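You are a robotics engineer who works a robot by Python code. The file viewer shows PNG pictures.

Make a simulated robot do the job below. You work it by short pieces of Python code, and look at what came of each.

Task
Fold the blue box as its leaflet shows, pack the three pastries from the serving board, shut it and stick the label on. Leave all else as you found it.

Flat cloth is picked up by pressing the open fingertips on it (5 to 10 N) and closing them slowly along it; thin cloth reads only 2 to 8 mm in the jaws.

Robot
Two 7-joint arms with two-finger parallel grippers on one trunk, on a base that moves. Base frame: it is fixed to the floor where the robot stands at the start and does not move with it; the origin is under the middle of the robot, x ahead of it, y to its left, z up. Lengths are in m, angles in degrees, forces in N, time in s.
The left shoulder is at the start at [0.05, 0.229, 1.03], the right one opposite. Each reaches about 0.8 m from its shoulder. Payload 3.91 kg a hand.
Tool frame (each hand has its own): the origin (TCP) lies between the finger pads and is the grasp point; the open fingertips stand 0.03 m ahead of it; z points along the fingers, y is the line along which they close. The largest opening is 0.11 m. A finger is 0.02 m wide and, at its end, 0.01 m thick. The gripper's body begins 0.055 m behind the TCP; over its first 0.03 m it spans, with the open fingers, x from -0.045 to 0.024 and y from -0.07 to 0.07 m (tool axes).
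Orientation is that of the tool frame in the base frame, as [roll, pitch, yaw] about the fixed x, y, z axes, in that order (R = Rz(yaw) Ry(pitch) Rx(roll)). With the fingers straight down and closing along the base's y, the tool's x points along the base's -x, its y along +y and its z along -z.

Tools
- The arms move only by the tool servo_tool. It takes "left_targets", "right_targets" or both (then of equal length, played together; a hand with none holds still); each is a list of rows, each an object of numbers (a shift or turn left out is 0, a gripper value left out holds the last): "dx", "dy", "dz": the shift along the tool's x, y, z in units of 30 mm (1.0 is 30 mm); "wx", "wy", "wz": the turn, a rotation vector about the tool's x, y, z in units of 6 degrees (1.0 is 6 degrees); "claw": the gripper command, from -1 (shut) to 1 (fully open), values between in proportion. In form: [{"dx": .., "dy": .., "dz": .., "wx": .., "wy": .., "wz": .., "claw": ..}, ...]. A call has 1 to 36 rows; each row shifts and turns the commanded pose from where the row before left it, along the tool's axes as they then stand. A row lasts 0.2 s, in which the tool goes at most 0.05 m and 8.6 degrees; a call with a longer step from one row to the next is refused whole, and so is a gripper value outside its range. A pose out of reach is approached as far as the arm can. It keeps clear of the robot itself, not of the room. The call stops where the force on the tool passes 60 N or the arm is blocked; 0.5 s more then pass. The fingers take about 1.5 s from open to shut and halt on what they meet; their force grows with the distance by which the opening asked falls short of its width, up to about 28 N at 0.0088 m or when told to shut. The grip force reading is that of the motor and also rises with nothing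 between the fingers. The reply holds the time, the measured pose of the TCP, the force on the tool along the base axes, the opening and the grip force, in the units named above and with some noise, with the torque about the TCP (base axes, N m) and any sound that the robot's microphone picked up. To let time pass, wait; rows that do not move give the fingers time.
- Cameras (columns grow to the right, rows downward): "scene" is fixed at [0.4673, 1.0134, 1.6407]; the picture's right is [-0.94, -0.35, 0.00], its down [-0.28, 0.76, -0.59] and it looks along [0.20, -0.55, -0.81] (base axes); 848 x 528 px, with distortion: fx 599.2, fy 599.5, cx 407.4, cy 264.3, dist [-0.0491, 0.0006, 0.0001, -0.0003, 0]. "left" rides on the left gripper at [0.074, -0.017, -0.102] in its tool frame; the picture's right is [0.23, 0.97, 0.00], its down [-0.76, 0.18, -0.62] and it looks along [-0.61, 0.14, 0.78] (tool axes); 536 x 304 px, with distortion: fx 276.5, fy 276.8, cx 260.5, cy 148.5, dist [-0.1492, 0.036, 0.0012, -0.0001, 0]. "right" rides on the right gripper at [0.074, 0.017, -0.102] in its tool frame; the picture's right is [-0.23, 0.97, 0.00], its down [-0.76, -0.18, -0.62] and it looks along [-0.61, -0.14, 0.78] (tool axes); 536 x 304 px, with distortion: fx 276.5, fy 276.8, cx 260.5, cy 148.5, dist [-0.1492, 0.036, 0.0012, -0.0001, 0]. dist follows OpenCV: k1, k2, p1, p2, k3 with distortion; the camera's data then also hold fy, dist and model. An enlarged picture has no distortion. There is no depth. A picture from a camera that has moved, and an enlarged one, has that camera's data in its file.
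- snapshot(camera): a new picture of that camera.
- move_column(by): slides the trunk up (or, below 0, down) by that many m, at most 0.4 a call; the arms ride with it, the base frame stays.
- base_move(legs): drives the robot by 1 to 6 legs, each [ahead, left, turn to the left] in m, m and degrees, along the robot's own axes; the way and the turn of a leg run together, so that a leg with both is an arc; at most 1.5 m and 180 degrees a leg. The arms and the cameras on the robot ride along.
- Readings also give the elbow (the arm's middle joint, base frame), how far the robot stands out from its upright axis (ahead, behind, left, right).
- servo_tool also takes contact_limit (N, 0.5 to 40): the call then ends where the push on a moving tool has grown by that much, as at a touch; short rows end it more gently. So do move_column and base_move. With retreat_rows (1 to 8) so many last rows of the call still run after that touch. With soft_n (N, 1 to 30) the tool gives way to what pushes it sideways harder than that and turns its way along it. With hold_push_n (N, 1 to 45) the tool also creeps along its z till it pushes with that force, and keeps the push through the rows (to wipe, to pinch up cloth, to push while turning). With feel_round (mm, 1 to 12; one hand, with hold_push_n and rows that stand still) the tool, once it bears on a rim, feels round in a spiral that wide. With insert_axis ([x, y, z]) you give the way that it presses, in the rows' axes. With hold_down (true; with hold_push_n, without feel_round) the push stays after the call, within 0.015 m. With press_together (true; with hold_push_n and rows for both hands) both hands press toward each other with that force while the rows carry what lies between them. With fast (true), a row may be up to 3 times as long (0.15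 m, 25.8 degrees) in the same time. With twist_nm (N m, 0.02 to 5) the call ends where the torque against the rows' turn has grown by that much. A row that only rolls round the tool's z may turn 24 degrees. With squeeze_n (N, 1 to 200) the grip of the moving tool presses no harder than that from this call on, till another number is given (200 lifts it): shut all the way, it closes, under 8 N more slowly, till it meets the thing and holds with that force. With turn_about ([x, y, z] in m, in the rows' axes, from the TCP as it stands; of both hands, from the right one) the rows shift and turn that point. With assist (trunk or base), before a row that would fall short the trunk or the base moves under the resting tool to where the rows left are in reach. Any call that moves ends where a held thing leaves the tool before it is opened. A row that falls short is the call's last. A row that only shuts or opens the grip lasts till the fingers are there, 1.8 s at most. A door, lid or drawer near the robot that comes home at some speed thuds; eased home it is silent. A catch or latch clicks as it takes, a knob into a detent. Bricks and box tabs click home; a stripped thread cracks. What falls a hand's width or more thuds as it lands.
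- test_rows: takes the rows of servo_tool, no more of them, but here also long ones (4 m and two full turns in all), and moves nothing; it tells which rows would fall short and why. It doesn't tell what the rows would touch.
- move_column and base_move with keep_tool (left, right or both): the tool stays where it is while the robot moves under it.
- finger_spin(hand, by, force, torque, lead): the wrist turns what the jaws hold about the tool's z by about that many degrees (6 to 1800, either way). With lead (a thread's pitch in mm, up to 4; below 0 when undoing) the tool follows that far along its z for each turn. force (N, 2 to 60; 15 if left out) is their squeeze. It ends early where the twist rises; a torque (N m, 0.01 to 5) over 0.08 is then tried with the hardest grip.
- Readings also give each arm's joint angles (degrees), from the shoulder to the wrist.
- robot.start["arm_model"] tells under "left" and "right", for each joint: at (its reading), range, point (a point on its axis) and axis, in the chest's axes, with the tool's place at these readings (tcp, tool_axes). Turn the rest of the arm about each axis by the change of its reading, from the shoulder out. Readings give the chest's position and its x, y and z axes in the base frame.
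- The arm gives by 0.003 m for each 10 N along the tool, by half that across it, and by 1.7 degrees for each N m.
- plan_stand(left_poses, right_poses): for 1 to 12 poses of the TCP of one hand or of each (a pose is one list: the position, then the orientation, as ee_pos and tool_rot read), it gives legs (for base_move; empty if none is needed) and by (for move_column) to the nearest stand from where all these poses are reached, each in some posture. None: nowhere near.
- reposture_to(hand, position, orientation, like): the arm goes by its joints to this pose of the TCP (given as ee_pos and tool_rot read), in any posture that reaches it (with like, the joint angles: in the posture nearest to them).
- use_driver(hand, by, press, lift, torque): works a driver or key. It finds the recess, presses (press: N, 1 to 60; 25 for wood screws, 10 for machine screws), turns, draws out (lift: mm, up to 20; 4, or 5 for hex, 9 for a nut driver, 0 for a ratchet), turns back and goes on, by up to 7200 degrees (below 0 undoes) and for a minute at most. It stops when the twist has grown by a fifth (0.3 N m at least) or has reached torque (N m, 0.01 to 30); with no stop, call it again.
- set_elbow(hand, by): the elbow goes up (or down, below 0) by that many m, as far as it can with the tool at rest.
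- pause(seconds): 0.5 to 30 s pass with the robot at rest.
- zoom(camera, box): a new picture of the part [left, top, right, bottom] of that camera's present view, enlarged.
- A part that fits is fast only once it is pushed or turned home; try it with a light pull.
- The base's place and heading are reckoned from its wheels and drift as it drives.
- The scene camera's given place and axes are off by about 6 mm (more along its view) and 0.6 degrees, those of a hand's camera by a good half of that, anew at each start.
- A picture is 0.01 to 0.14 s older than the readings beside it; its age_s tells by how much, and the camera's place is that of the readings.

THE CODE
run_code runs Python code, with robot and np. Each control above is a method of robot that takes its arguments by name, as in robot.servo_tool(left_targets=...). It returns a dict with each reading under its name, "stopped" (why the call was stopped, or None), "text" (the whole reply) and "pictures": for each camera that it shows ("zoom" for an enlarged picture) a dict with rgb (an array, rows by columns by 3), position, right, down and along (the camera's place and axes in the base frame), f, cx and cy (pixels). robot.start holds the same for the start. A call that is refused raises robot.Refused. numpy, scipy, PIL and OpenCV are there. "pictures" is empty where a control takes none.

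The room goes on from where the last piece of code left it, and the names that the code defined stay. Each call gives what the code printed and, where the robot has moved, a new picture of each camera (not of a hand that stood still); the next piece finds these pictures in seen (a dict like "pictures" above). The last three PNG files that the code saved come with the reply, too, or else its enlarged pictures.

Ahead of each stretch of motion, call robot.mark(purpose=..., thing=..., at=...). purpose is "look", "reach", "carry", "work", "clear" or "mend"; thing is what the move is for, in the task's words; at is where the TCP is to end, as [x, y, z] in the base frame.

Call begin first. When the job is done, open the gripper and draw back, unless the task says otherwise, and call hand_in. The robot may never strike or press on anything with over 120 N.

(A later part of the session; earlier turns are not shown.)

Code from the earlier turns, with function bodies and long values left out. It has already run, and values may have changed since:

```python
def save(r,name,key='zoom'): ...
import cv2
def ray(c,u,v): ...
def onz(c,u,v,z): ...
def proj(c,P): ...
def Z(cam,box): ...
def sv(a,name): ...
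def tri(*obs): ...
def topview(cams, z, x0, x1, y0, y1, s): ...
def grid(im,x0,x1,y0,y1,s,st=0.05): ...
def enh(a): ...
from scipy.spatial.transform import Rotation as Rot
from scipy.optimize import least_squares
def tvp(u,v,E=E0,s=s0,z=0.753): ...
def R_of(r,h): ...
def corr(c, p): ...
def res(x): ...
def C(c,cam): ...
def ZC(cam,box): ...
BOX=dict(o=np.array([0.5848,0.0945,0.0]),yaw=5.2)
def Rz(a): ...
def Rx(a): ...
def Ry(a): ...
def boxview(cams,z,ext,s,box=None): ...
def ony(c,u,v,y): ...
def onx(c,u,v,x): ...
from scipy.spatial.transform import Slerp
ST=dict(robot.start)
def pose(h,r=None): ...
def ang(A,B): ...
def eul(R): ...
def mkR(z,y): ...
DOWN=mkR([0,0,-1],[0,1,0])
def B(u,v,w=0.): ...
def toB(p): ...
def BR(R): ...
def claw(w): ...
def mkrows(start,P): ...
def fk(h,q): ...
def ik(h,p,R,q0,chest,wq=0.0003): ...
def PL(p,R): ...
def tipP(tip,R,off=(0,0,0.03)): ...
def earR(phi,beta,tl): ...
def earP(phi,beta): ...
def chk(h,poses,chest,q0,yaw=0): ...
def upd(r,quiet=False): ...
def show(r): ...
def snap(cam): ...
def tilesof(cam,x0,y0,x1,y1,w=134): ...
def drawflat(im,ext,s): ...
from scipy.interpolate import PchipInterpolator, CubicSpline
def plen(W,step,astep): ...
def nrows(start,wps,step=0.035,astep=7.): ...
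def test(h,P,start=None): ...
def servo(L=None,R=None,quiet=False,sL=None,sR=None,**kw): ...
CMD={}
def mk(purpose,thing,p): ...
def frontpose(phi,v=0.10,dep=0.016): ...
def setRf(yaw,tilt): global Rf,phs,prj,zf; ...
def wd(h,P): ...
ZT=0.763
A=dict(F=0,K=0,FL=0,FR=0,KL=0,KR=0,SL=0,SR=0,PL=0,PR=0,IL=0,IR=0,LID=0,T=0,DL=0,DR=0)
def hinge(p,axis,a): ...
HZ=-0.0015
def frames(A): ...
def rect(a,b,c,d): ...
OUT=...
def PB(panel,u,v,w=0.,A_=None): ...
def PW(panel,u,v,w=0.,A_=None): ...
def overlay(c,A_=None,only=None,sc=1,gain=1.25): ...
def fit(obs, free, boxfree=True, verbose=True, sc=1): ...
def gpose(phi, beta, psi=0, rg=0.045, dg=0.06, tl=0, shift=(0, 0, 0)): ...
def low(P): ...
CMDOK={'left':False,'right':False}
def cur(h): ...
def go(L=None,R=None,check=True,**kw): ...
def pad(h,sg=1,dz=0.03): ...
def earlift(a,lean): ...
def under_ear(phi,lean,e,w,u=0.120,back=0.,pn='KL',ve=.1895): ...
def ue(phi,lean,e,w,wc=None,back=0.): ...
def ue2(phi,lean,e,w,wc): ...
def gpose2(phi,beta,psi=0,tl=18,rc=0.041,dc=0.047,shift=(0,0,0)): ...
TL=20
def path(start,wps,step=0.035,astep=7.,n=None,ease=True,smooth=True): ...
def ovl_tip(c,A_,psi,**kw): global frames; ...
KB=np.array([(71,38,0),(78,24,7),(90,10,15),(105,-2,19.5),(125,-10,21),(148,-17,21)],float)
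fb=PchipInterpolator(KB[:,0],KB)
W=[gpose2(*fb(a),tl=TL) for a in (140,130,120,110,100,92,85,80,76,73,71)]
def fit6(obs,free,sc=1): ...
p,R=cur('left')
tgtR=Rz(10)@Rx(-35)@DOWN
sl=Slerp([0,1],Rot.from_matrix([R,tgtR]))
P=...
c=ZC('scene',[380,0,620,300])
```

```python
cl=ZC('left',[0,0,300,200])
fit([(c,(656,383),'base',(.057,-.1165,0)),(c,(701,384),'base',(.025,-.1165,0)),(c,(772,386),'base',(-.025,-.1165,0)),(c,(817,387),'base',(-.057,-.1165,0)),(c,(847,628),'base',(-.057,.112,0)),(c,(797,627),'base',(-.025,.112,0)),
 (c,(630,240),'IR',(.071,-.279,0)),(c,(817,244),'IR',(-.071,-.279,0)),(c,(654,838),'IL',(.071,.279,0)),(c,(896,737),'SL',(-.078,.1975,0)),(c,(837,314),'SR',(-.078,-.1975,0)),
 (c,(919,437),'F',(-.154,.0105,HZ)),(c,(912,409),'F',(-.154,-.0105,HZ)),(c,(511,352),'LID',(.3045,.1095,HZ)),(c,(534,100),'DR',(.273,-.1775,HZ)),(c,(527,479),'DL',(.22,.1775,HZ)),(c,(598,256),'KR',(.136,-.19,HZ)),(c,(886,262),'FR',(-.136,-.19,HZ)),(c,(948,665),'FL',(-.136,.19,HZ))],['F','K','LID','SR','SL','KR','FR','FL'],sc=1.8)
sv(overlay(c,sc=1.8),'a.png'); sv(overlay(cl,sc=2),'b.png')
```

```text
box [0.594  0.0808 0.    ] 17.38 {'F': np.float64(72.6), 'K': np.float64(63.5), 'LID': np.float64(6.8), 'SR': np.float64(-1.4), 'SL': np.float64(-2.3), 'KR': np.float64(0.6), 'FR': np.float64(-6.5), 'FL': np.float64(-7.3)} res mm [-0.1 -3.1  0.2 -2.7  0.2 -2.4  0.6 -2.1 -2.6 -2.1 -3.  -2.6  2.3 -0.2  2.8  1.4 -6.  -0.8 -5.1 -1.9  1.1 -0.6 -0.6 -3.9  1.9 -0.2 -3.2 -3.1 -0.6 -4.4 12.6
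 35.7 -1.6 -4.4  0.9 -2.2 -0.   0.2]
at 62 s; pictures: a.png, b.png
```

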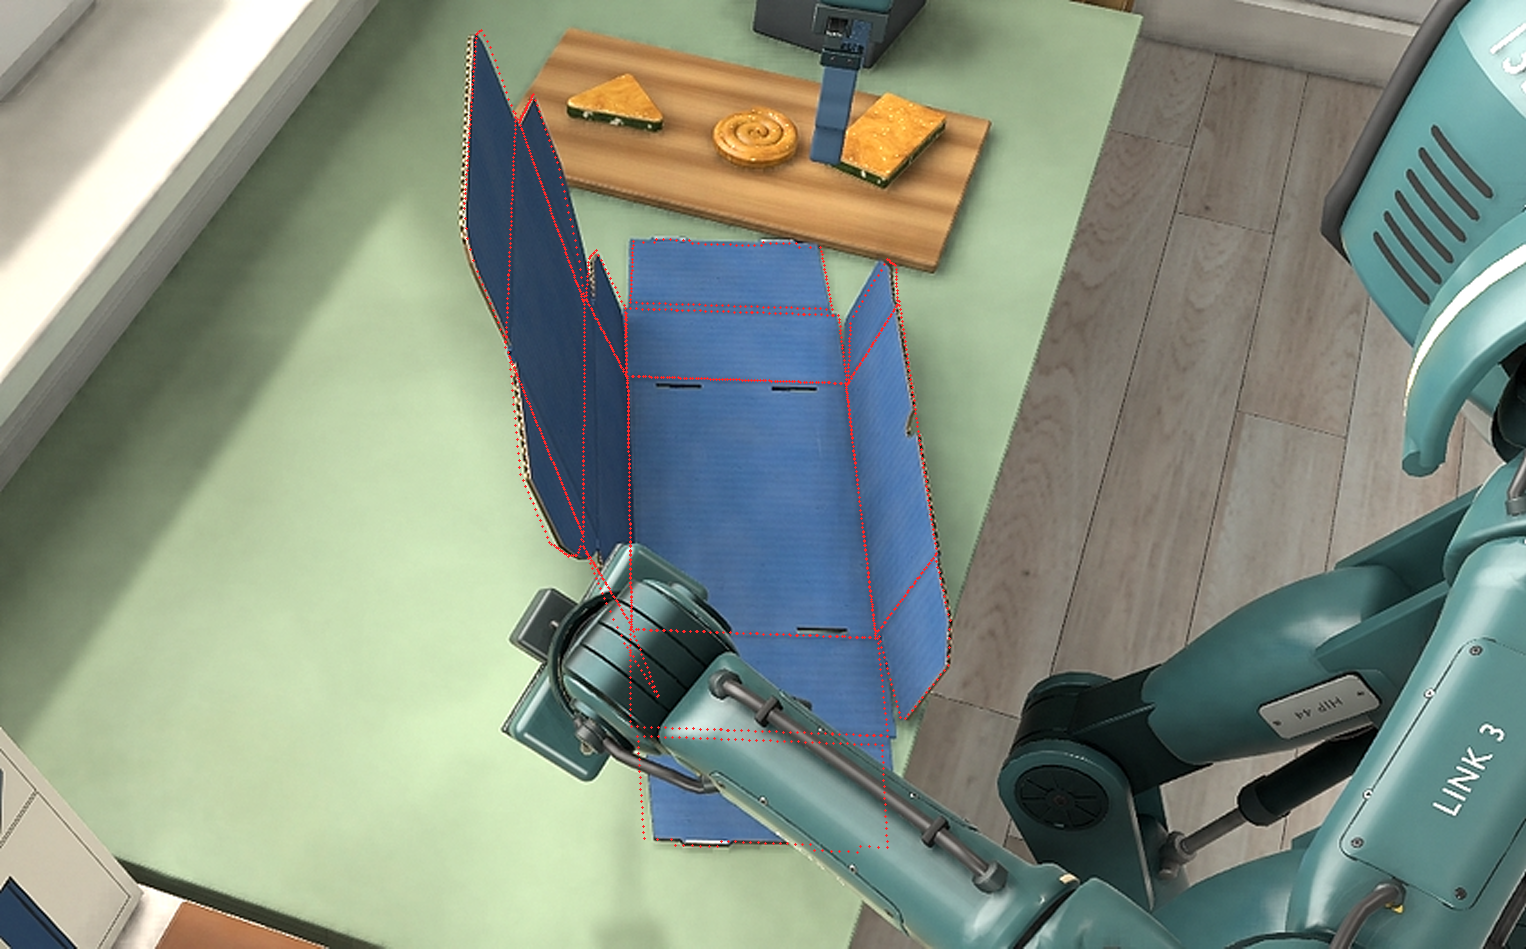

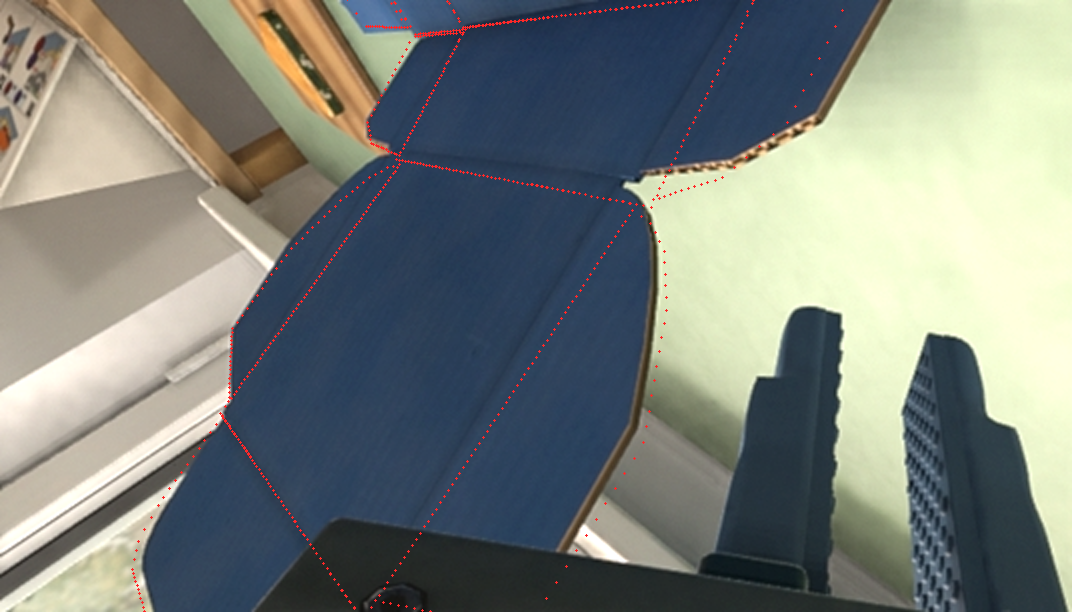

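```python
def S_(c,u,v,sc): return (c,((u+.5)/sc-.5,(v+.5)/sc-.5))
o=[S_(c,*p,1.8)+(pn,q) for p,pn,q in [((656,383),'base',(.057,-.1165,0)),((701,384),'base',(.025,-.1165,0)),((772,386),'base',(-.025,-.1165,0)),((817,387),'base',(-.057,-.1165,0)),((847,628),'base',(-.057,.112,0)),((797,627),'base',(-.025,.112,0)),
 ((630,240),'IR',(.071,-.279,0)),((817,244),'IR',(-.071,-.279,0)),((654,838),'IL',(.071,.279,0)),((896,737),'SL',(-.078,.1975,0)),((837,314),'SR',(-.078,-.1975,0)),
 ((919,437),'F',(-.154,.0105,HZ)),((912,409),'F',(-.154,-.0105,HZ)),((511,352),'LID',(.3045,.1095,HZ)),((534,100),'DR',(.273,-.1775,HZ)),((886,262),'FR',(-.136,-.19,HZ)),((948,665),'FL',(-.136,.19,HZ))]]
o+=[S_(cl,*p,2)+(pn,q) for p,pn,q in [((820,121),'KL',(.136,.19,HZ)),((735,164),'KL',(.1485,.166,HZ)),((624,181),'LID',(.1545,.1095,0)),((636,424),'DL',(.22,.1775,HZ)),((368,127),'KR',(.136,-.19,0)),((233,328),'DR',(.22,-.1775,0))]]
fit(o,['F','K','LID','SR','SL','KR','KL','FR','FL'])
sv(overlay(c,sc=1.8),'a.png'); sv(overlay(cl,sc=2),'b.png')
```

```text
box [0.5932 0.0867 0.    ] 18.67 {'F': np.float64(72.8), 'K': np.float64(70.9), 'LID': np.float64(-2.3), 'SR': np.float64(0.6), 'SL': np.float64(0.6), 'KR': np.float64(-2.5), 'KL': np.float64(5.6), 'FR': np.float64(-9.8), 'FL': np.float64(-3.7)} res mm [ -3.7   1.7  -3.3   1.6  -3.2   1.1  -2.9   1.   -0.6   1.4  -1.1   1.4  -4.8  -0.5  -3.7  -1.    0.3   0.6  -0.4  -1.1  -3.9  -0.3  -1.3  -1.5   0.7   2.2
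   3.1   1.7   0.1  -1.1  -0.6   1.5  -0.4   2.3   1.1  -1.2   1.   -0.4  -1.5  -1.   -1.1   2.    1.1  -1.4  35.  -56.2]
at 62 s; pictures: a.png, b.png
```

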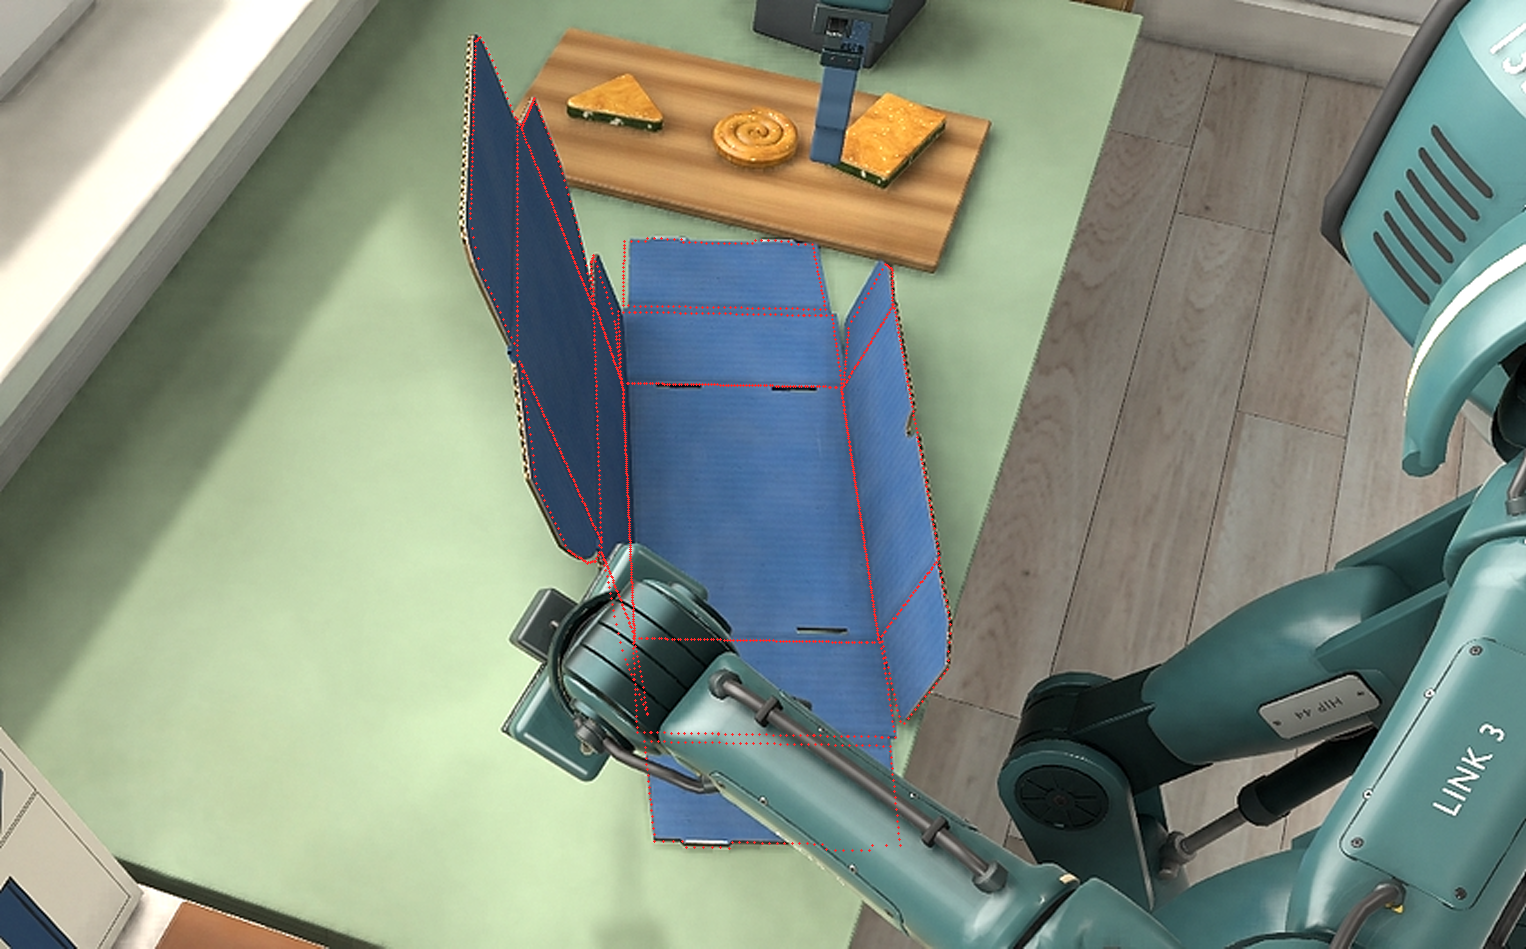

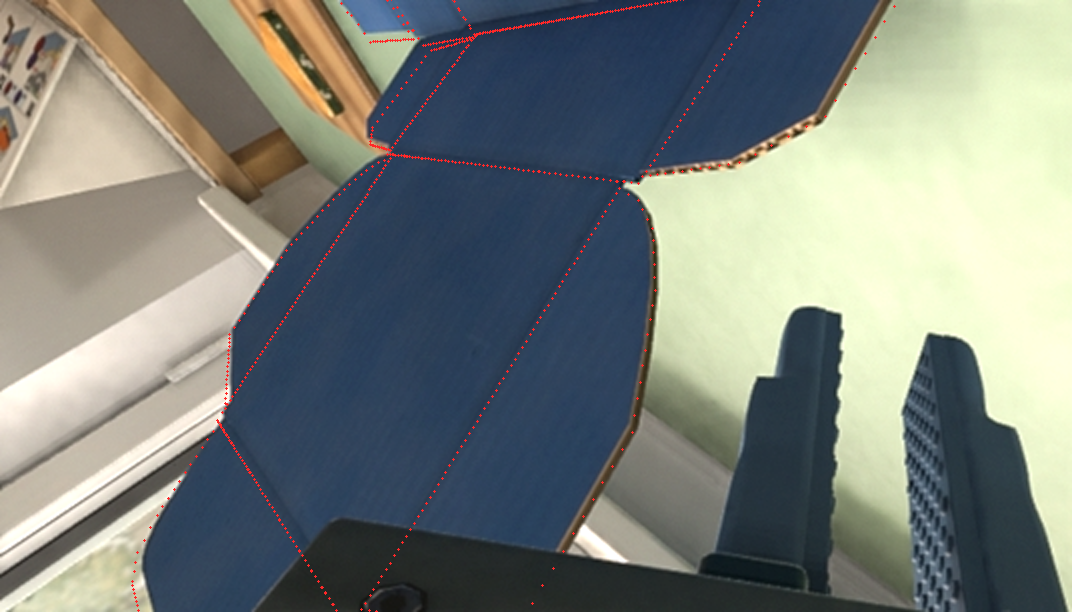

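```python
def fit(obs,free,boxfree=True,verbose=True,sc=1):
    o0=BOX['o'].copy(); y0=BOX['yaw']; nb=3 if boxfree else 0
    def ap(x):
        if boxfree: BOX['o']=o0+[x[0]*1e-3,x[1]*1e-3,0]; BOX['yaw']=y0+x[2]
        return dict(A,**{k:float(x[nb+i]) for i,k in enumerate(free)})
    def f(x):
        A_=ap(x); r=[]
        for c,px,pn,q in obs:
            X=PW(pn,*q,A_=A_); r+=list((proj(c,X)[0]-(np.array(px)+.5)/sc+.5)*np.linalg.norm(X-c['position'])/c['f']*1000)
        return np.array(r+[(x[nb+i]-A[k])*0.003 for i,k in enumerate(free)])
    s=least_squares(f,np.array([0.]*nb+[float(A[k]) for k in free]),loss='soft_l1',f_scale=1.5)
    s=least_squares(f,s.x,loss='cauchy',f_scale=1.5); A.update(ap(s.x))
    if verbose: print('box',BOX['o'],round(BOX['yaw'],2),{k:round(A[k],1) for k in free},'res mm',s.fun[:2*len(obs)].round(1))
fit(o[:-1],['F','K','LID','SR','SL','KR','KL','FR','FL'])
Rh=(tipP(B(0.0,-0.04,0.008),BR(DOWN)),BR(DOWN),0.11)
P=path(cur('right'),[(tipP(B(-0.008,-0.08,0.085),BR(DOWN)),BR(DOWN)),Rh])
mk('reach','blue box floor',Rh[0])
r=go(R=P)
```

```text
box [0.5917 0.084  0.    ] 18.23 {'F': 74.4, 'K': 68.2, 'LID': 0.1, 'SR': -0.2, 'SL': -0.6, 'KR': -2.8, 'KL': 6.4, 'FR': -8.5, 'FL': -4.7} res mm [-0.5  0.1 -0.1  0.1 -0.1 -0.1  0.3 -0.1  0.7  0.2  0.2  0.1 -0.4 -0.1  0.5  0.2 -0.   0.4 -0.1 -1.2 -0.2 -0.2 -1.2 -2.9  1.   0.8  0.3  0.7 -0.3 -1.7  0.2
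 -0.6 -0.1  1.1 -0.4 -0.3  0.4  0.7 -0.9  0.2 -0.2  2.3  0.4 -3.3]
t=64.2 stopped=None
 l tcp [0.6268 0.3583 0.8795] tipB [0.1227 0.2294 0.0945] rot [-143.8, 24.9, 178.3] F [-0.5, 0.6, 0.3] T [-0.03, 0.01, 0.0] w 0.0160 g 0.0 q [ 32  67 -40 103  99 -55   8]
 r tcp [0.6039 0.0467 0.7936] tipB [-0.0002 -0.0394  0.0006] rot [-179.9, -0.2, -161.5] F [0.1, 0.7, -0.2] T [0.04, -0.01, 0.01] w 0.1099 g 0.1 q [  69   18  -89   88 -110   84 -128]
 right joints allow a turn about the tool's z of: [330.0, -40.0]
  miss right [-0.3  0.6 -7.4] mm 0.4 deg
at 64 s; pictures: scene, right
```

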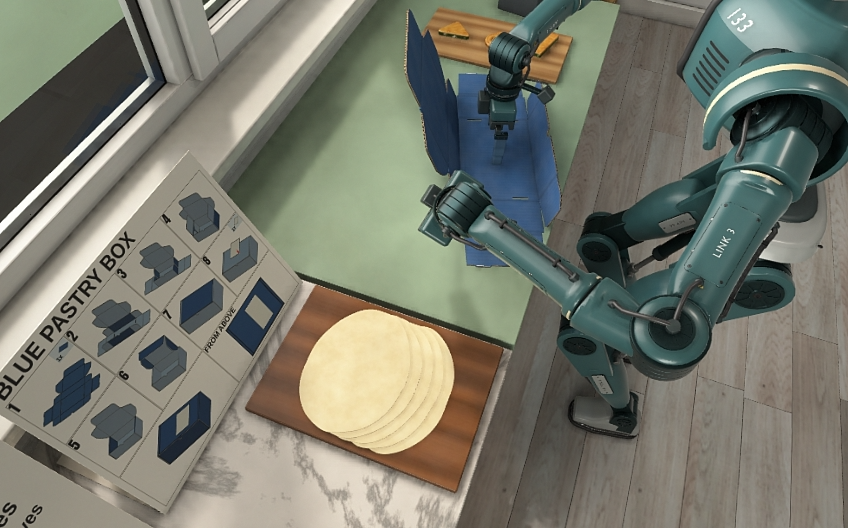

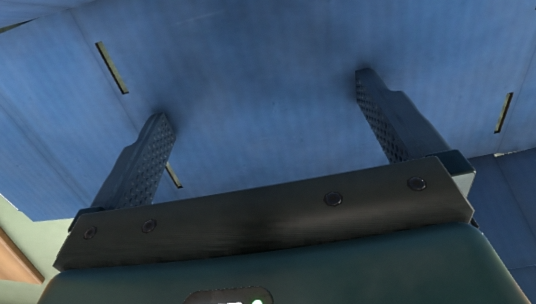

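```python
def cur(h):
    m=pose(h)
    if CMDOK[h] and h in CMD:
        d=np.linalg.norm(CMD[h][0]-m[0]); F=np.linalg.norm(ST[h+'_ft_force'])
        if d<0.0025+0.0005*max(0,F-1): return CMD[h]
    return m
p,R=cur('right'); qb=toB(p)
BOX0=dict(BOX); BOX['o']=np.array([0.585,0.11,0]); BOX['yaw']=3.0
tg=(B(*qb),BR(DOWN))
P=[(p,R)]*3+path((p,R),[tg],n=7)+[tg]
mk('work','blue box',tg[0])
r=go(R=P,hold_push_n=10,hold_down=True)
c=ZC('scene',[380,0,620,300]); sv(overlay(c,sc=1.8),'a.png')
cr=ZC('right',[0,0,536,220]); sv(overlay(cr,sc=2),'b.png')
```

```text
t=66.5 stopped=None
 l tcp [0.6265 0.3582 0.8797] tipB [0.0631 0.2272 0.0947] rot [-143.8, 24.9, 178.3] F [1.2, -0.2, 0.1] T [-0.03, 0.01, 0.04] w 0.0160 g 0.1 q [ 32  67 -40 103  99 -55   8]
 r tcp [0.5886 0.0711 0.7929] tipB [ 0.0016 -0.039  -0.0001] rot [179.9, 0.1, -176.4] F [1.8, -3.8, 10.9] T [-0.04, 0.02, 0.14] w 0.1090 g 0.1 q [  67   15  -88   88 -112   85 -110]
 right joints allow a turn about the tool's z of: [310.0, -60.0]
  miss right [ 1.6  0.4 -0.7] mm 0.6 deg
at 67 s; pictures: scene, right, a.png, b.png
```

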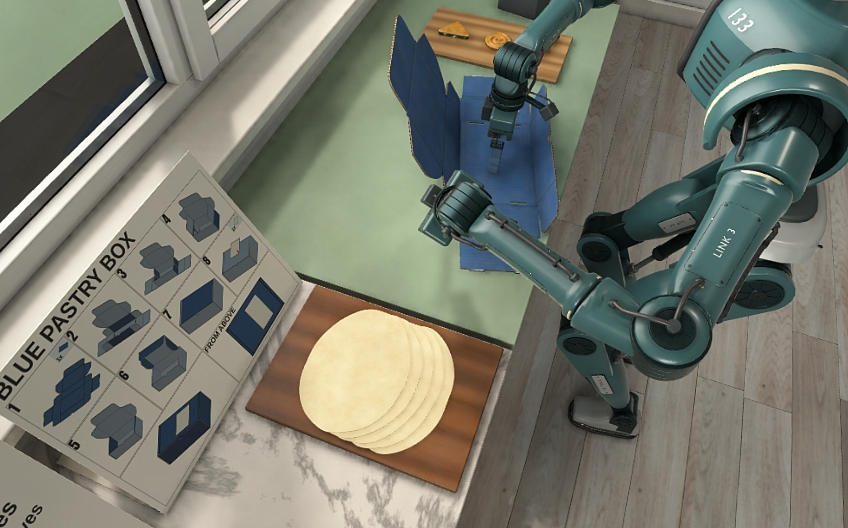

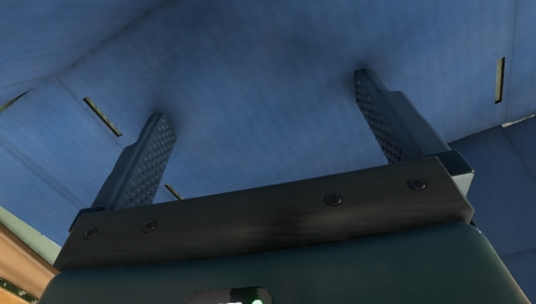

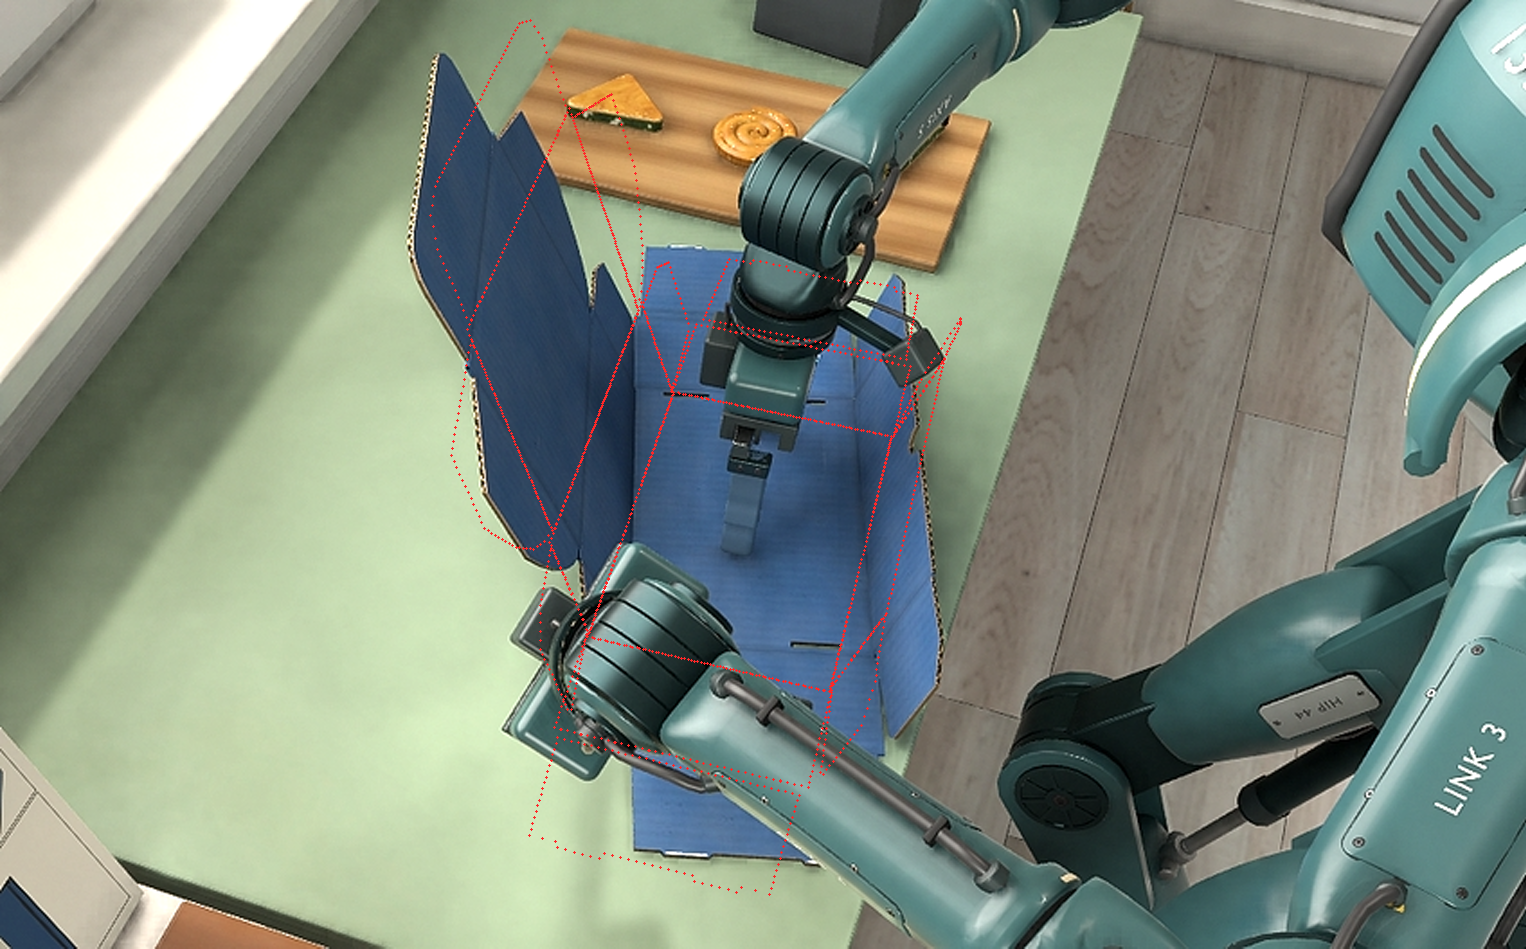

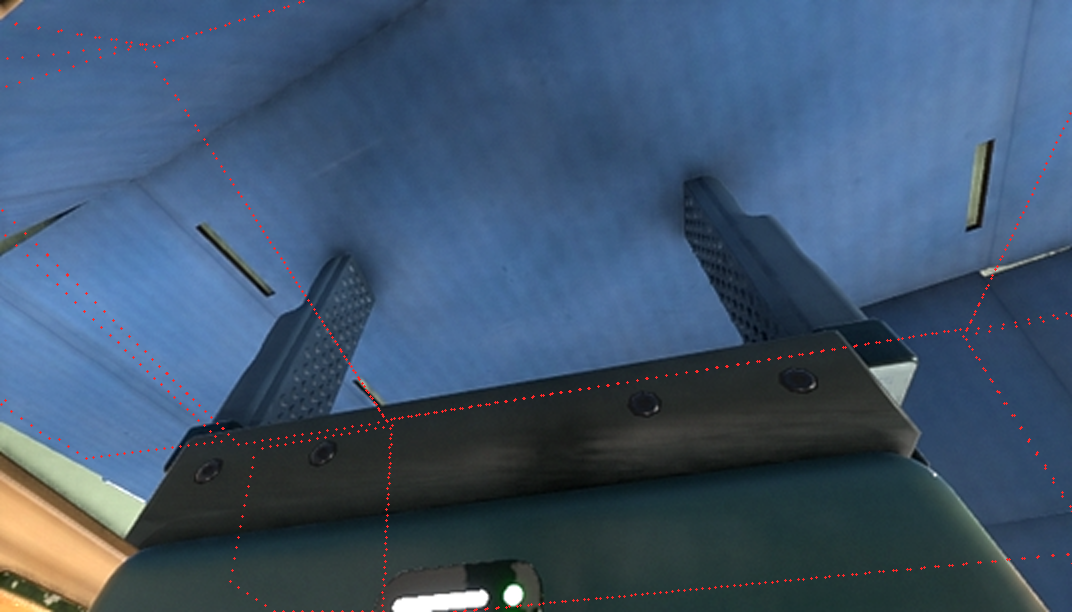

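```python
BOX['o']=np.array([0.592,0.097,0]); BOX['yaw']=15.5
o=[S_(c,*p,1.8)+(pn,q) for p,pn,q in [((663,392),'base',(.057,-.1165,0)),((709,394),'base',(.025,-.1165,0)),((825,399),'base',(-.057,-.1165,0)),((840,643),'base',(-.057,.112,0)),((790,641),'base',(-.025,.112,0)),
 ((646,247),'IR',(.071,-.279,0)),((634,849),'IL',(.071,.279,0)),((884,755),'SL',(-.078,.1975,0)),
 ((918,451),'F',(-.154,.0105,HZ)),((471,369),'LID',(.3045,.1095,HZ)),((522,112),'DR',(.273,-.1775,HZ)),((484,492),'DL',(.22,.1775,HZ)),((898,275),'FR',(-.136,-.19,HZ)),((939,688),'FL',(-.136,.19,HZ)),((580,556),'LID',(.1545,.1095,HZ)),((601,264),'KR',(.136,-.19,HZ))]]
o+=[S_(cr,*p,2)+(pn,q) for p,pn,q in [((200,224),'base',(-.057,-.1142,0)),((270,295),'base',(-.025,-.1142,0)),((986,140),'base',(.025,.1142,0)),((974,231),'base',(.057,.1142,0))]]
fit(o,['F','K','LID','KR','FR','FL'])
c2=ZC('scene',[380,0,620,300]); sv(overlay(c2,sc=1.8),'a.png')
```

```text
box [0.5879 0.0946 0.    ] 15.72 {'F': 75.0, 'K': 63.1, 'LID': 0.3, 'KR': -2.3, 'FR': -7.3, 'FL': -6.2} res mm [ 0.3 -0.2  0.1  0.1  1.2  1.   1.6  0.8  0.9  0.3  0.3  0.2 -0.1  0.1  0.2 -1.   0.3 -1.2 -0.4 -0.6 -0.1 -0.8 25.1 38.1  0.1 -0.2  0.1 -0.8 -0.3 -3.7 -0.2
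 -0.6 -0.1  2.6  0.9  2.5  2.2  4.1  1.9  2.8]
at 67 s; pictures: a.png
```

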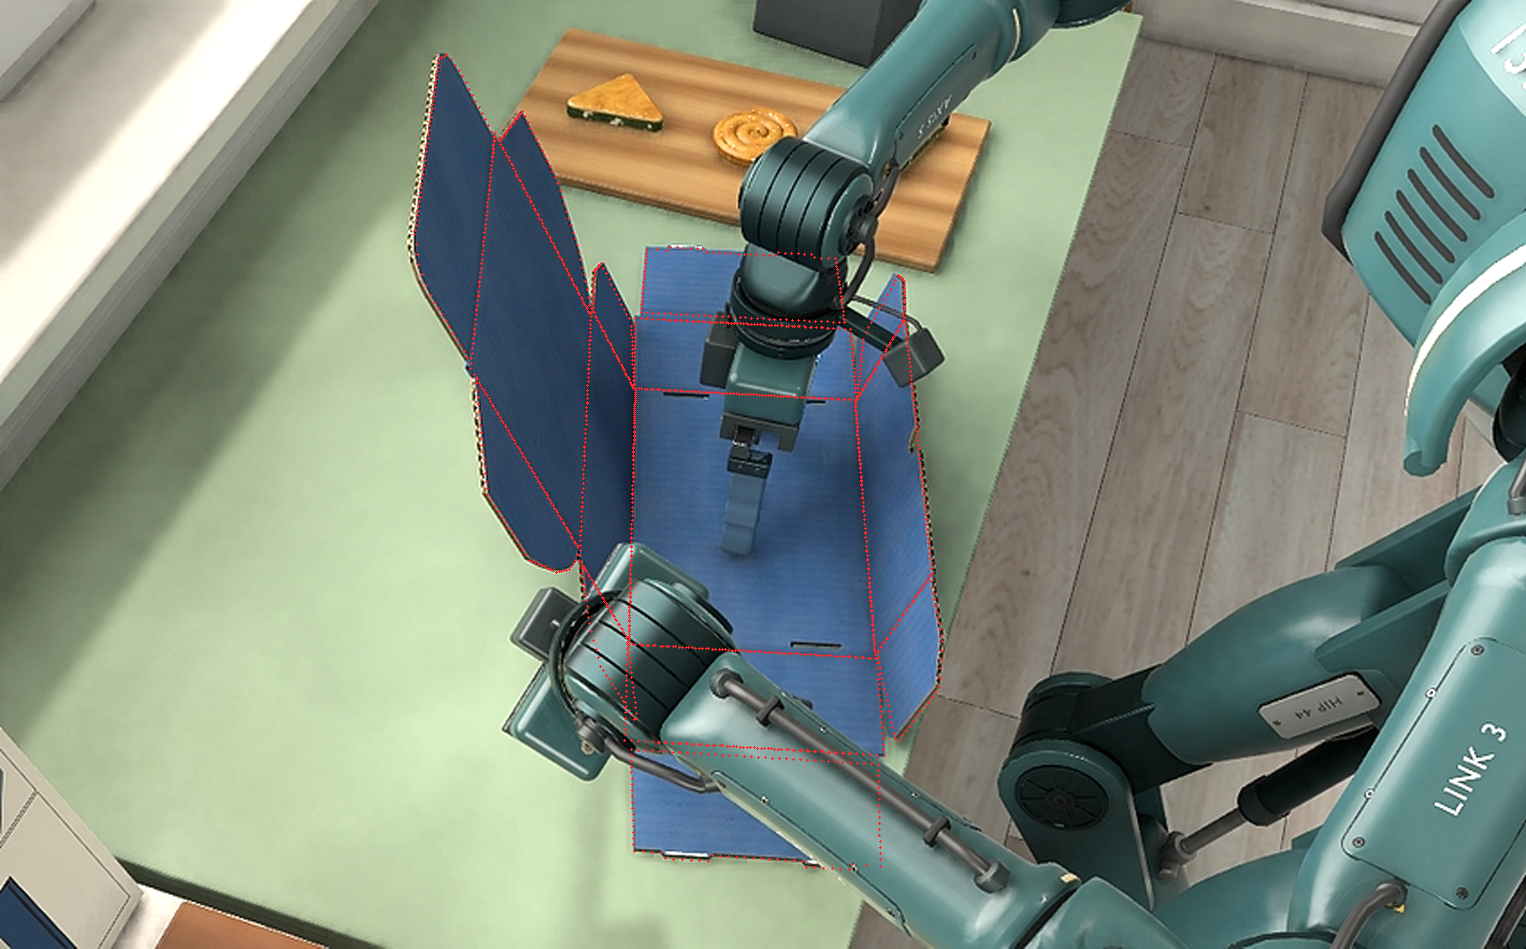

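```python
from matplotlib.path import Path as MPath
```

```text
Traceback (most recent call last):
  File "code52", line 2, in <module>
    from matplotlib.path import Path as MPath
ModuleNotFoundError: No module named 'matplotlib'
at 67 s; pictures: none, as the robot has not moved
```

```python
def samp(L,st=0.004):
    L=np.array(L,float); pts=[]
    for a,b in zip(L,np.roll(L,-1,0)): pts+=list(np.linspace(a,b,max(2,int(np.linalg.norm(a-b)/0.002))))
    lo,hi=L.min(0),L.max(0); cnt=(L*1e4).astype(np.float32)
    for u in np.arange(lo[0],hi[0],st):
        for v in np.arange(lo[1],hi[1],st):
            if cv2.pointPolygonTest(cnt,(u*1e4,v*1e4),False)>0: pts.append((u,v))
    pts=np.array(pts); return np.c_[pts,np.full(len(pts),HZ),np.ones(len(pts))]
SAMP={k:samp(L) for k,L in OUT.items()}
def handboxes(h,w):
    cy=-0.017 if h=='left' else 0.017; b={}
    for s,n in((1,'+'),(-1,'-')):
        def yy(a,c): return sorted((s*(w/2+a),s*(w/2+c)))
        b['tip'+n]=[(-.0097,.0097),yy(0,.010),(.008,.0298)]; b['mid'+n]=[(-.01,.01),yy(0,.0145),(-.035,.008)]; b['fb'+n]=[(-.0125,.0125),yy(0,.02),(-.055,-.035)]
    ry=max(.06,w/2+.015)
    b['rail']=[(-.024,.024),(-ry,ry),(-.115,-.055)]; b['motor']=[(-.048,-.024),(-.022,.022),(-.135,-.078)]
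    b['wrist']=[(-.04,.04),(-.04,.04),(-.24,-.11)]; b['cam']=[(.062,.096),(cy-.017,cy+.017),(-.124,-.088)]; b['camarm']=[(.03,.07),(cy-.01,cy+.01),(-.13,-.10)]
    return {k:np.array(v,float) for k,v in b.items()}
def ptsW(A_,panels=None):
    T=frames(A_); Rb=Rz(BOX['yaw']); o=BOX['o']+[0,0,ZT]
    return {k:(SAMP[k]@T[k].T)[:,:3]@Rb.T+o for k in (panels or SAMP)}
def sdist(X,bx):
    c=bx.mean(1); e=(bx[:,1]-bx[:,0])/2; d=np.abs(X-c)-e
    return (np.linalg.norm(np.maximum(d,0),axis=1)+np.minimum(d.max(1),0)).min()
def clear(h,p,R,w,A_,panels=None,parts=None,W=None):
    W=W or ptsW(A_,panels); hb=handboxes(h,w); out=[]
    for k,X in W.items():
        Y=(X-p)@R
        for n,bx in hb.items():
            if parts and not n.startswith(parts): continue
            out.append((round(sdist(Y,bx)-0.0015,4),k,n))
    return sorted(out)
def lowest(h,p,R,w):
    return min((min((p+R@[x,y,z])[2] for x in bx[0] for y in bx[1] for z in bx[2])-0.76,n) for n,bx in handboxes(h,w).items())
def touch(h,R,w,pn,q,A_,side=-1,off=(0,0,0.025),parts=('tip','mid'),gap=0.):
    # put tool point off over panel point q, then back it along the panel's normal till it just touches
    T=frames(A_)[pn]; n=Rz(BOX['yaw'])@T[:3,2]*side; p0=PW(pn,*q,A_=A_)-R@np.array(off); W=ptsW(A_,[pn])
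    d=0.06
    for i in range(25):
        c=clear(h,p0+n*d,R,w,A_,parts=parts,W=W)[0][0]-gap
        if c<0.0003: break
        d-=c
    return p0+n*d
def hands_gap(pl,Rl,wl,pr,Rr,wr):
    pts=[]
    for bx in handboxes('left',wl).values():
        g=np.stack(np.meshgrid(*[np.linspace(a,b,6) for a,b in bx]),-1).reshape(-1,3); pts.append(g@Rl.T+pl)
    Y=(np.vstack(pts)-pr)@Rr
    return min((round(sdist(Y,bx),3),n) for n,bx in handboxes('right',wr).items())
def report(h,P,As,w=0.0,skip=(),n=2):
    o='right' if h=='left' else 'left'
    for e,A_ in zip(P,As):
        ww=e[2] if len(e)>2 and e[2] is not None else w
        cs=clear(h,e[0],e[1],ww,A_); seen=[]; 
        for c_ in cs:
            if c_[1] not in [s[1] for s in seen]: seen.append(c_)
        po,Ro=pose(o); g=hands_gap(e[0],e[1],ww,po,Ro,ST[o+'_width']) if h=='left' else hands_gap(po,Ro,ST[o+'_width'],e[0],e[1],ww)
        print(toB(e[0]+e[1][:,2]*.03).round(3),' '.join('%s/%s %.0f'%(b,c_,a*1000) for a,b,c_ in seen[:n+1]),'| low %.0f'%(lowest(h,e[0],e[1],ww)[0]*1000),'| hands %.0f'%(g[0]*1000))
def earpath(h,pn,betas,Rfun,r_=0.02,d_=0.052,wallfun=None):
    t=1 if pn[0]=='K' else -1; s=1 if pn[1]=='L' else -1; P=[];As=[]
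    for b in betas:
        A_=dict(A,**{pn:b})
        if wallfun: A_[pn[0]]=wallfun(b)
        R=Rfun(b); P.append((touch(h,R,0.,pn,(t*(.077+r_),s*(.1175+d_),HZ),A_),R,0.0)); As.append(A_)
    return P,As
RK=lambda b:BR(Rx(-np.interp(b,[0,90,160],[35,24,16]))@Ry(-np.interp(b,[0,90,160],[0,4,14]))@DOWN)
bs=[-4,6,20,35,50,65,80,95,110,125,138,150,160]
PK,AK=earpath('left','KL',bs,RK,wallfun=lambda b:A['K']+np.interp(b,[6,50,100,160],[0,7,2,-5]))
report('left',PK,AK)
A_sv=dict(A); A['KL']=80
RF=lambda b:BR(Rx(-np.interp(b,[0,90,160],[33,24,18]))@Ry(np.interp(b,[0,90,160],[0,2,8]))@DOWN)
bs=[-18,-6,8,22,36,50,65,80,95,110,125,138,150,160]
PF,AF=earpath('left','FL',bs,RF,wallfun=lambda b:A['F']+np.interp(b,[-6,50,100,160],[0,5,2,-4]))
report('left',PF,AF); A.update(A_sv)
```

```text
[ 0.121  0.164 -0.005] KL/mid- 0 DL/rail 3 SL/tip+ 31 | low -8 | hands 139
[0.109 0.17  0.001] KL/mid- 0 DL/rail 3 SL/tip+ 20 | low -2 | hands 137
[0.09  0.172 0.01 ] KL/mid- 0 SL/tip+ 6 DL/rail 15 | low 8 | hands 130
[0.071 0.168 0.018] KL/mid- 0 SL/tip+ 14 PL/tip+ 24 | low 16 | hands 120
[0.056 0.161 0.023] KL/mid- 0 SL/tip+ 18 DL/motor 29 | low 21 | hands 106
[0.046 0.151 0.028] KL/tip- 0 SL/tip+ 23 base/tip- 38 | low 26 | hands 90
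[0.04  0.137 0.031] KL/tip- -0 SL/tip+ 27 base/tip+ 35 | low 30 | hands 72
[0.037 0.124 0.034] KL/tip- 0 SL/tip+ 30 base/tip+ 32 | low 32 | hands 55
[0.038 0.111 0.035] KL/tip- 0 SL/tip+ 31 base/tip+ 31 | low 34 | hands 39
[0.042 0.098 0.035] KL/tip- 0 base/tip+ 31 SL/tip+ 34 | low 34 | hands 22
[0.049 0.086 0.033] KL/tip- 0 base/tip+ 28 K/tip+ 31 | low 31 | hands 9
[0.056 0.078 0.03 ] KL/tip- 0 K/tip+ 25 base/tip+ 26 | low 29 | hands -0
[0.064 0.071 0.026] KL/tip- 0 K/tip+ 16 base/tip+ 21 | low 24 | hands -7
[-0.126  0.155  0.002] FL/mid+ 0 SL/tip+ 36 F/tip- 44 | low -0 | hands 121
[-0.111  0.164  0.006] FL/mid- 0 SL/tip+ 22 PL/mid+ 33 | low 3 | hands 130
[-0.094  0.169  0.011] FL/mid- 0 SL/tip+ 9 PL/tip+ 22 | low 8 | hands 126
[-0.077  0.169  0.015] FL/mid- 0 SL/tip+ 10 PL/tip+ 21 | low 13 | hands 117
[-0.064  0.166  0.017] FL/tip- 0 SL/tip+ 13 PL/tip+ 25 | low 15 | hands 108
[-0.052  0.161  0.019] FL/tip- 0 SL/tip+ 15 PL/tip+ 31 | low 17 | hands 98
[-0.041  0.151  0.021] FL/tip- 0 SL/tip+ 17 base/tip- 34 | low 20 | hands 85
[-0.033  0.138  0.024] FL/tip- 0 SL/tip+ 20 base/tip- 28 | low 22 | hands 69
[-0.03   0.124  0.025] FL/tip- 0 SL/tip+ 21 base/tip+ 24 | low 24 | hands 53
[-0.03   0.111  0.026] FL/tip- 0 base/tip+ 22 SL/tip+ 22 | low 25 | hands 38
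[-0.034  0.098  0.027] FL/tip- 0 base/tip+ 23 SL/tip+ 26 | low 26 | hands 22
[-0.039  0.087  0.026] FL/tip- 0 base/tip+ 22 SL/tip+ 32 | low 25 | hands 9
[-0.046  0.079  0.025] FL/tip- 0 base/tip+ 21 F/tip+ 26 | low 24 | hands -1
[-0.055  0.072  0.023] FL/tip- 0 F/tip+ 17 base/tip+ 19 | low 22 | hands 1
at 67 s; pictures: none, as the robot has not moved
```

```python
def earpath(h,pn,betas,Rfun,rf,d_=0.052,wallfun=None):
    t=1 if pn[0]=='K' else -1; s=1 if pn[1]=='L' else -1; P=[];As=[]
    for b in betas:
        A_=dict(A,**{pn:b})
        if wallfun: A_[pn[0]]=wallfun(b)
        R=Rfun(b); P.append((touch(h,R,0.,pn,(t*(.077+rf(b)),s*(.1175+d_),HZ),A_),R,0.0)); As.append(A_)
    return P,As
RK=lambda b:BR(Rx(-np.interp(b,[0,90,160],[38,34,34]))@Ry(-np.interp(b,[0,90,160],[0,2,6]))@DOWN)
bsK=[-4,8,22,36,50,65,80,95,110,124,137,148,157,163]
PK,AK=earpath('left','KL',bsK,RK,lambda b:np.interp(b,[0,60,160],[.042,.022,.018]),wallfun=lambda b:A['K']+np.interp(b,[6,50,100,160],[0,7,2,-5]))
report('left',PK,AK)
A_sv=dict(A); A['KL']=80
RF=lambda b:BR(Rx(-np.interp(b,[0,90,160],[36,34,34]))@Ry(np.interp(b,[0,90,160],[0,0,2]))@DOWN)
bsF=[-16,-4,9,23,37,51,65,80,95,110,124,137,148,157,163]
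PF,AF=earpath('left','FL',bsF,RF,lambda b:np.interp(b,[0,60,160],[.036,.024,.02]),wallfun=lambda b:A['F']+np.interp(b,[-6,50,100,160],[0,5,2,-4]))
report('left',PF,AF); A.update(A_sv)
Rk0=PK[0][1]
app=path(cur('left'),[(tipP(B(0.135,0.222,0.06),Rk0),Rk0,0.0),(PK[0][0],Rk0,0.0)],step=.025)
report('left',app,[A]*len(app))
test('left',app+PK[1:],cur('left'))
r=robot.test_rows(left_targets=mkrows(cur('left'),[PK[0],PK[4]]+PF)); print(r['text'])
```

```text
[0.122 0.164 0.019] DL/rail -6 KL/mid- 0 SL/tip+ 36 | low 16 | hands 145
[0.11  0.169 0.022] KL/mid- 0 DL/rail 4 SL/tip+ 27 | low 19 | hands 143
[0.091 0.17  0.026] KL/mid- 0 DL/rail 19 SL/tip+ 21 | low 23 | hands 133
[0.072 0.166 0.029] KL/mid- 0 SL/tip+ 24 DL/rail 31 | low 26 | hands 122
[0.058 0.16  0.028] KL/tip- 0 SL/tip+ 23 DL/motor 34 | low 25 | hands 112
[0.047 0.151 0.029] KL/tip- 0 SL/tip+ 24 DL/motor 39 | low 27 | hands 101
[0.04  0.138 0.033] KL/tip- 0 SL/tip+ 27 base/tip+ 36 | low 30 | hands 86
[0.037 0.123 0.035] KL/tip- 0 SL/tip+ 29 base/tip+ 31 | low 32 | hands 71
[0.038 0.11  0.036] KL/tip- 0 SL/tip+ 30 base/tip+ 30 | low 33 | hands 60
[0.041 0.097 0.035] KL/tip- 0 base/tip+ 29 SL/tip+ 33 | low 32 | hands 48
[0.048 0.085 0.033] KL/tip- 0 base/tip+ 27 K/tip+ 30 | low 30 | hands 38
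[0.054 0.077 0.03 ] KL/tip- 0 K/tip+ 24 base/tip+ 24 | low 27 | hands 31
[0.06  0.072 0.026] KL/tip- 0 K/tip+ 17 base/tip+ 20 | low 23 | hands 26
[0.064 0.069 0.024] KL/tip+ 0 K/tip+ 12 base/tip+ 18 | low 21 | hands 24
[-0.123  0.158  0.019] FL/mid+ 0 SL/tip+ 37 F/tip- 41 | low 17 | hands 129
[-0.11   0.165  0.023] FL/mid- 0 SL/tip+ 28 PL/tip+ 39 | low 20 | hands 136
[-0.094  0.169  0.025] FL/mid- 0 SL/tip+ 21 PL/tip+ 30 | low 23 | hands 132
[-0.078  0.169  0.026] FL/mid- 0 SL/tip+ 21 PL/tip+ 29 | low 24 | hands 125
[-0.064  0.165  0.026] FL/tip- 0 SL/tip+ 21 PL/tip+ 32 | low 24 | hands 118
[-0.051  0.16   0.025] FL/tip- 0 SL/tip+ 20 PL/tip+ 35 | low 23 | hands 110
[-0.042  0.151  0.025] FL/tip- 0 SL/tip+ 20 base/tip- 38 | low 23 | hands 100
[-0.034  0.138  0.027] FL/tip- 0 SL/tip+ 22 base/tip+ 32 | low 25 | hands 86
[-0.03   0.123  0.028] FL/tip- 0 SL/tip+ 23 base/tip+ 25 | low 26 | hands 71
[-0.03   0.11   0.029] FL/tip- 0 base/tip+ 23 SL/tip+ 23 | low 26 | hands 58
[-0.034  0.097  0.029] FL/tip- 0 base/tip+ 23 SL/tip+ 27 | low 26 | hands 45
[-0.039  0.086  0.028] FL/tip- 0 base/tip+ 22 F/tip+ 32 | low 25 | hands 34
[-0.046  0.078  0.026] FL/tip- 0 base/tip+ 20 F/tip+ 26 | low 23 | hands 26
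[-0.053  0.072  0.024] FL/tip- 0 base/tip+ 18 F/tip+ 19 | low 21 | hands 22
[-0.058  0.069  0.022] FL/tip- 0 F/tip+ 14 base/tip+ 17 | low 20 | hands 23
[0.118 0.223 0.093] DL/tip- 45 KL/tip- 49 IL/tip+ 94 | low 87 | hands 190
[0.124 0.223 0.087] KL/tip- 47 DL/tip- 47 IL/tip+ 92 | low 82 | hands 193
[0.129 0.223 0.08 ] KL/tip- 44 DL/mid- 50 IL/tip+ 88 | low 75 | hands 195
[0.133 0.223 0.071] KL/tip- 41 DL/rail 52 IL/tip+ 83 | low 67 | hands 196
[0.135 0.222 0.062] KL/tip- 39 DL/rail 48 IL/tip+ 77 | low 59 | hands 196
[0.134 0.211 0.047] KL/tip- 29 DL/rail 37 IL/tip+ 65 | low 44 | hands 187
[0.129 0.192 0.035] DL/rail 18 KL/tip- 22 SL/tip+ 51 | low 32 | hands 170
[0.125 0.173 0.024] DL/rail -1 KL/mid- 13 SL/tip+ 40 | low 21 | hands 154
[0.122 0.164 0.019] DL/rail -6 KL/mid- 10 SL/tip+ 36 | low 16 | hands 145
left 22 every row is in reach
every row is in reach
at 67 s; pictures: scene
```

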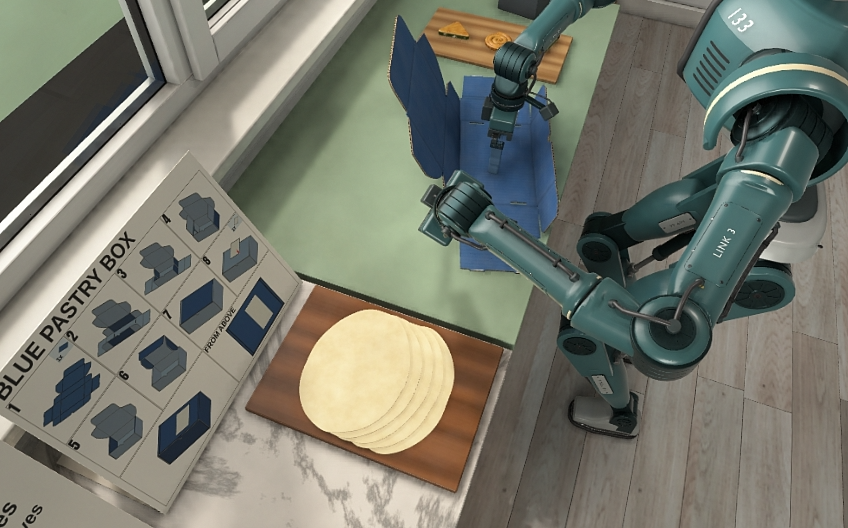

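```python
vv=Rz(BOX['yaw'])[:,1]; uu_=Rz(BOX['yaw'])[:,0]
k0=(PK[0][0]+vv*0.010,Rk0,0.0); k1=(PK[1][0]+vv*0.003,PK[1][1],0.0)
app=path(cur('left'),[(tipP(B(0.133,0.215,0.052),Rk0),Rk0,0.0),k0],step=.025)
P=app+[k1]+PK[2:13]+[PK[12]]*3
mk('work','blue box left back ear',P[-1][0])
r=go(L=P)
c=ZC('scene',[380,0,620,300]); sv(overlay(c,dict(A,KL=157),sc=1.8),'a.png')
cr=ZC('right',[330,0,536,220]); sv(overlay(cr,dict(A,KL=157),sc=2),'b.png')
```

```text
t=71.2 stopped=None
 l tcp [0.6184 0.1955 0.8138] tipB [0.0597 0.0722 0.026 ] rot [-146.0, 4.7, -160.9] F [0.2, 0.3, 0.1] T [-0.02, 0.04, -0.01] w 0.0000 g 20.8 q [ 40  44 -56 106  65 -61  66]
 r tcp [0.5885 0.0712 0.7928] tipB [-0.0057 -0.0227 -0.0002] rot [179.9, 0.1, -176.4] F [2.2, -2.8, 10.4] T [0.05, 0.01, 0.12] w 0.1091 g 0.1 q [  67   15  -88   88 -112   85 -110]
 left joints allow a turn about the tool's z of: [250.0, -140.0]
  miss left [-0.7  0.4 -0.1] mm 0.2 deg
at 71 s; pictures: scene, left, a.png, b.png
```

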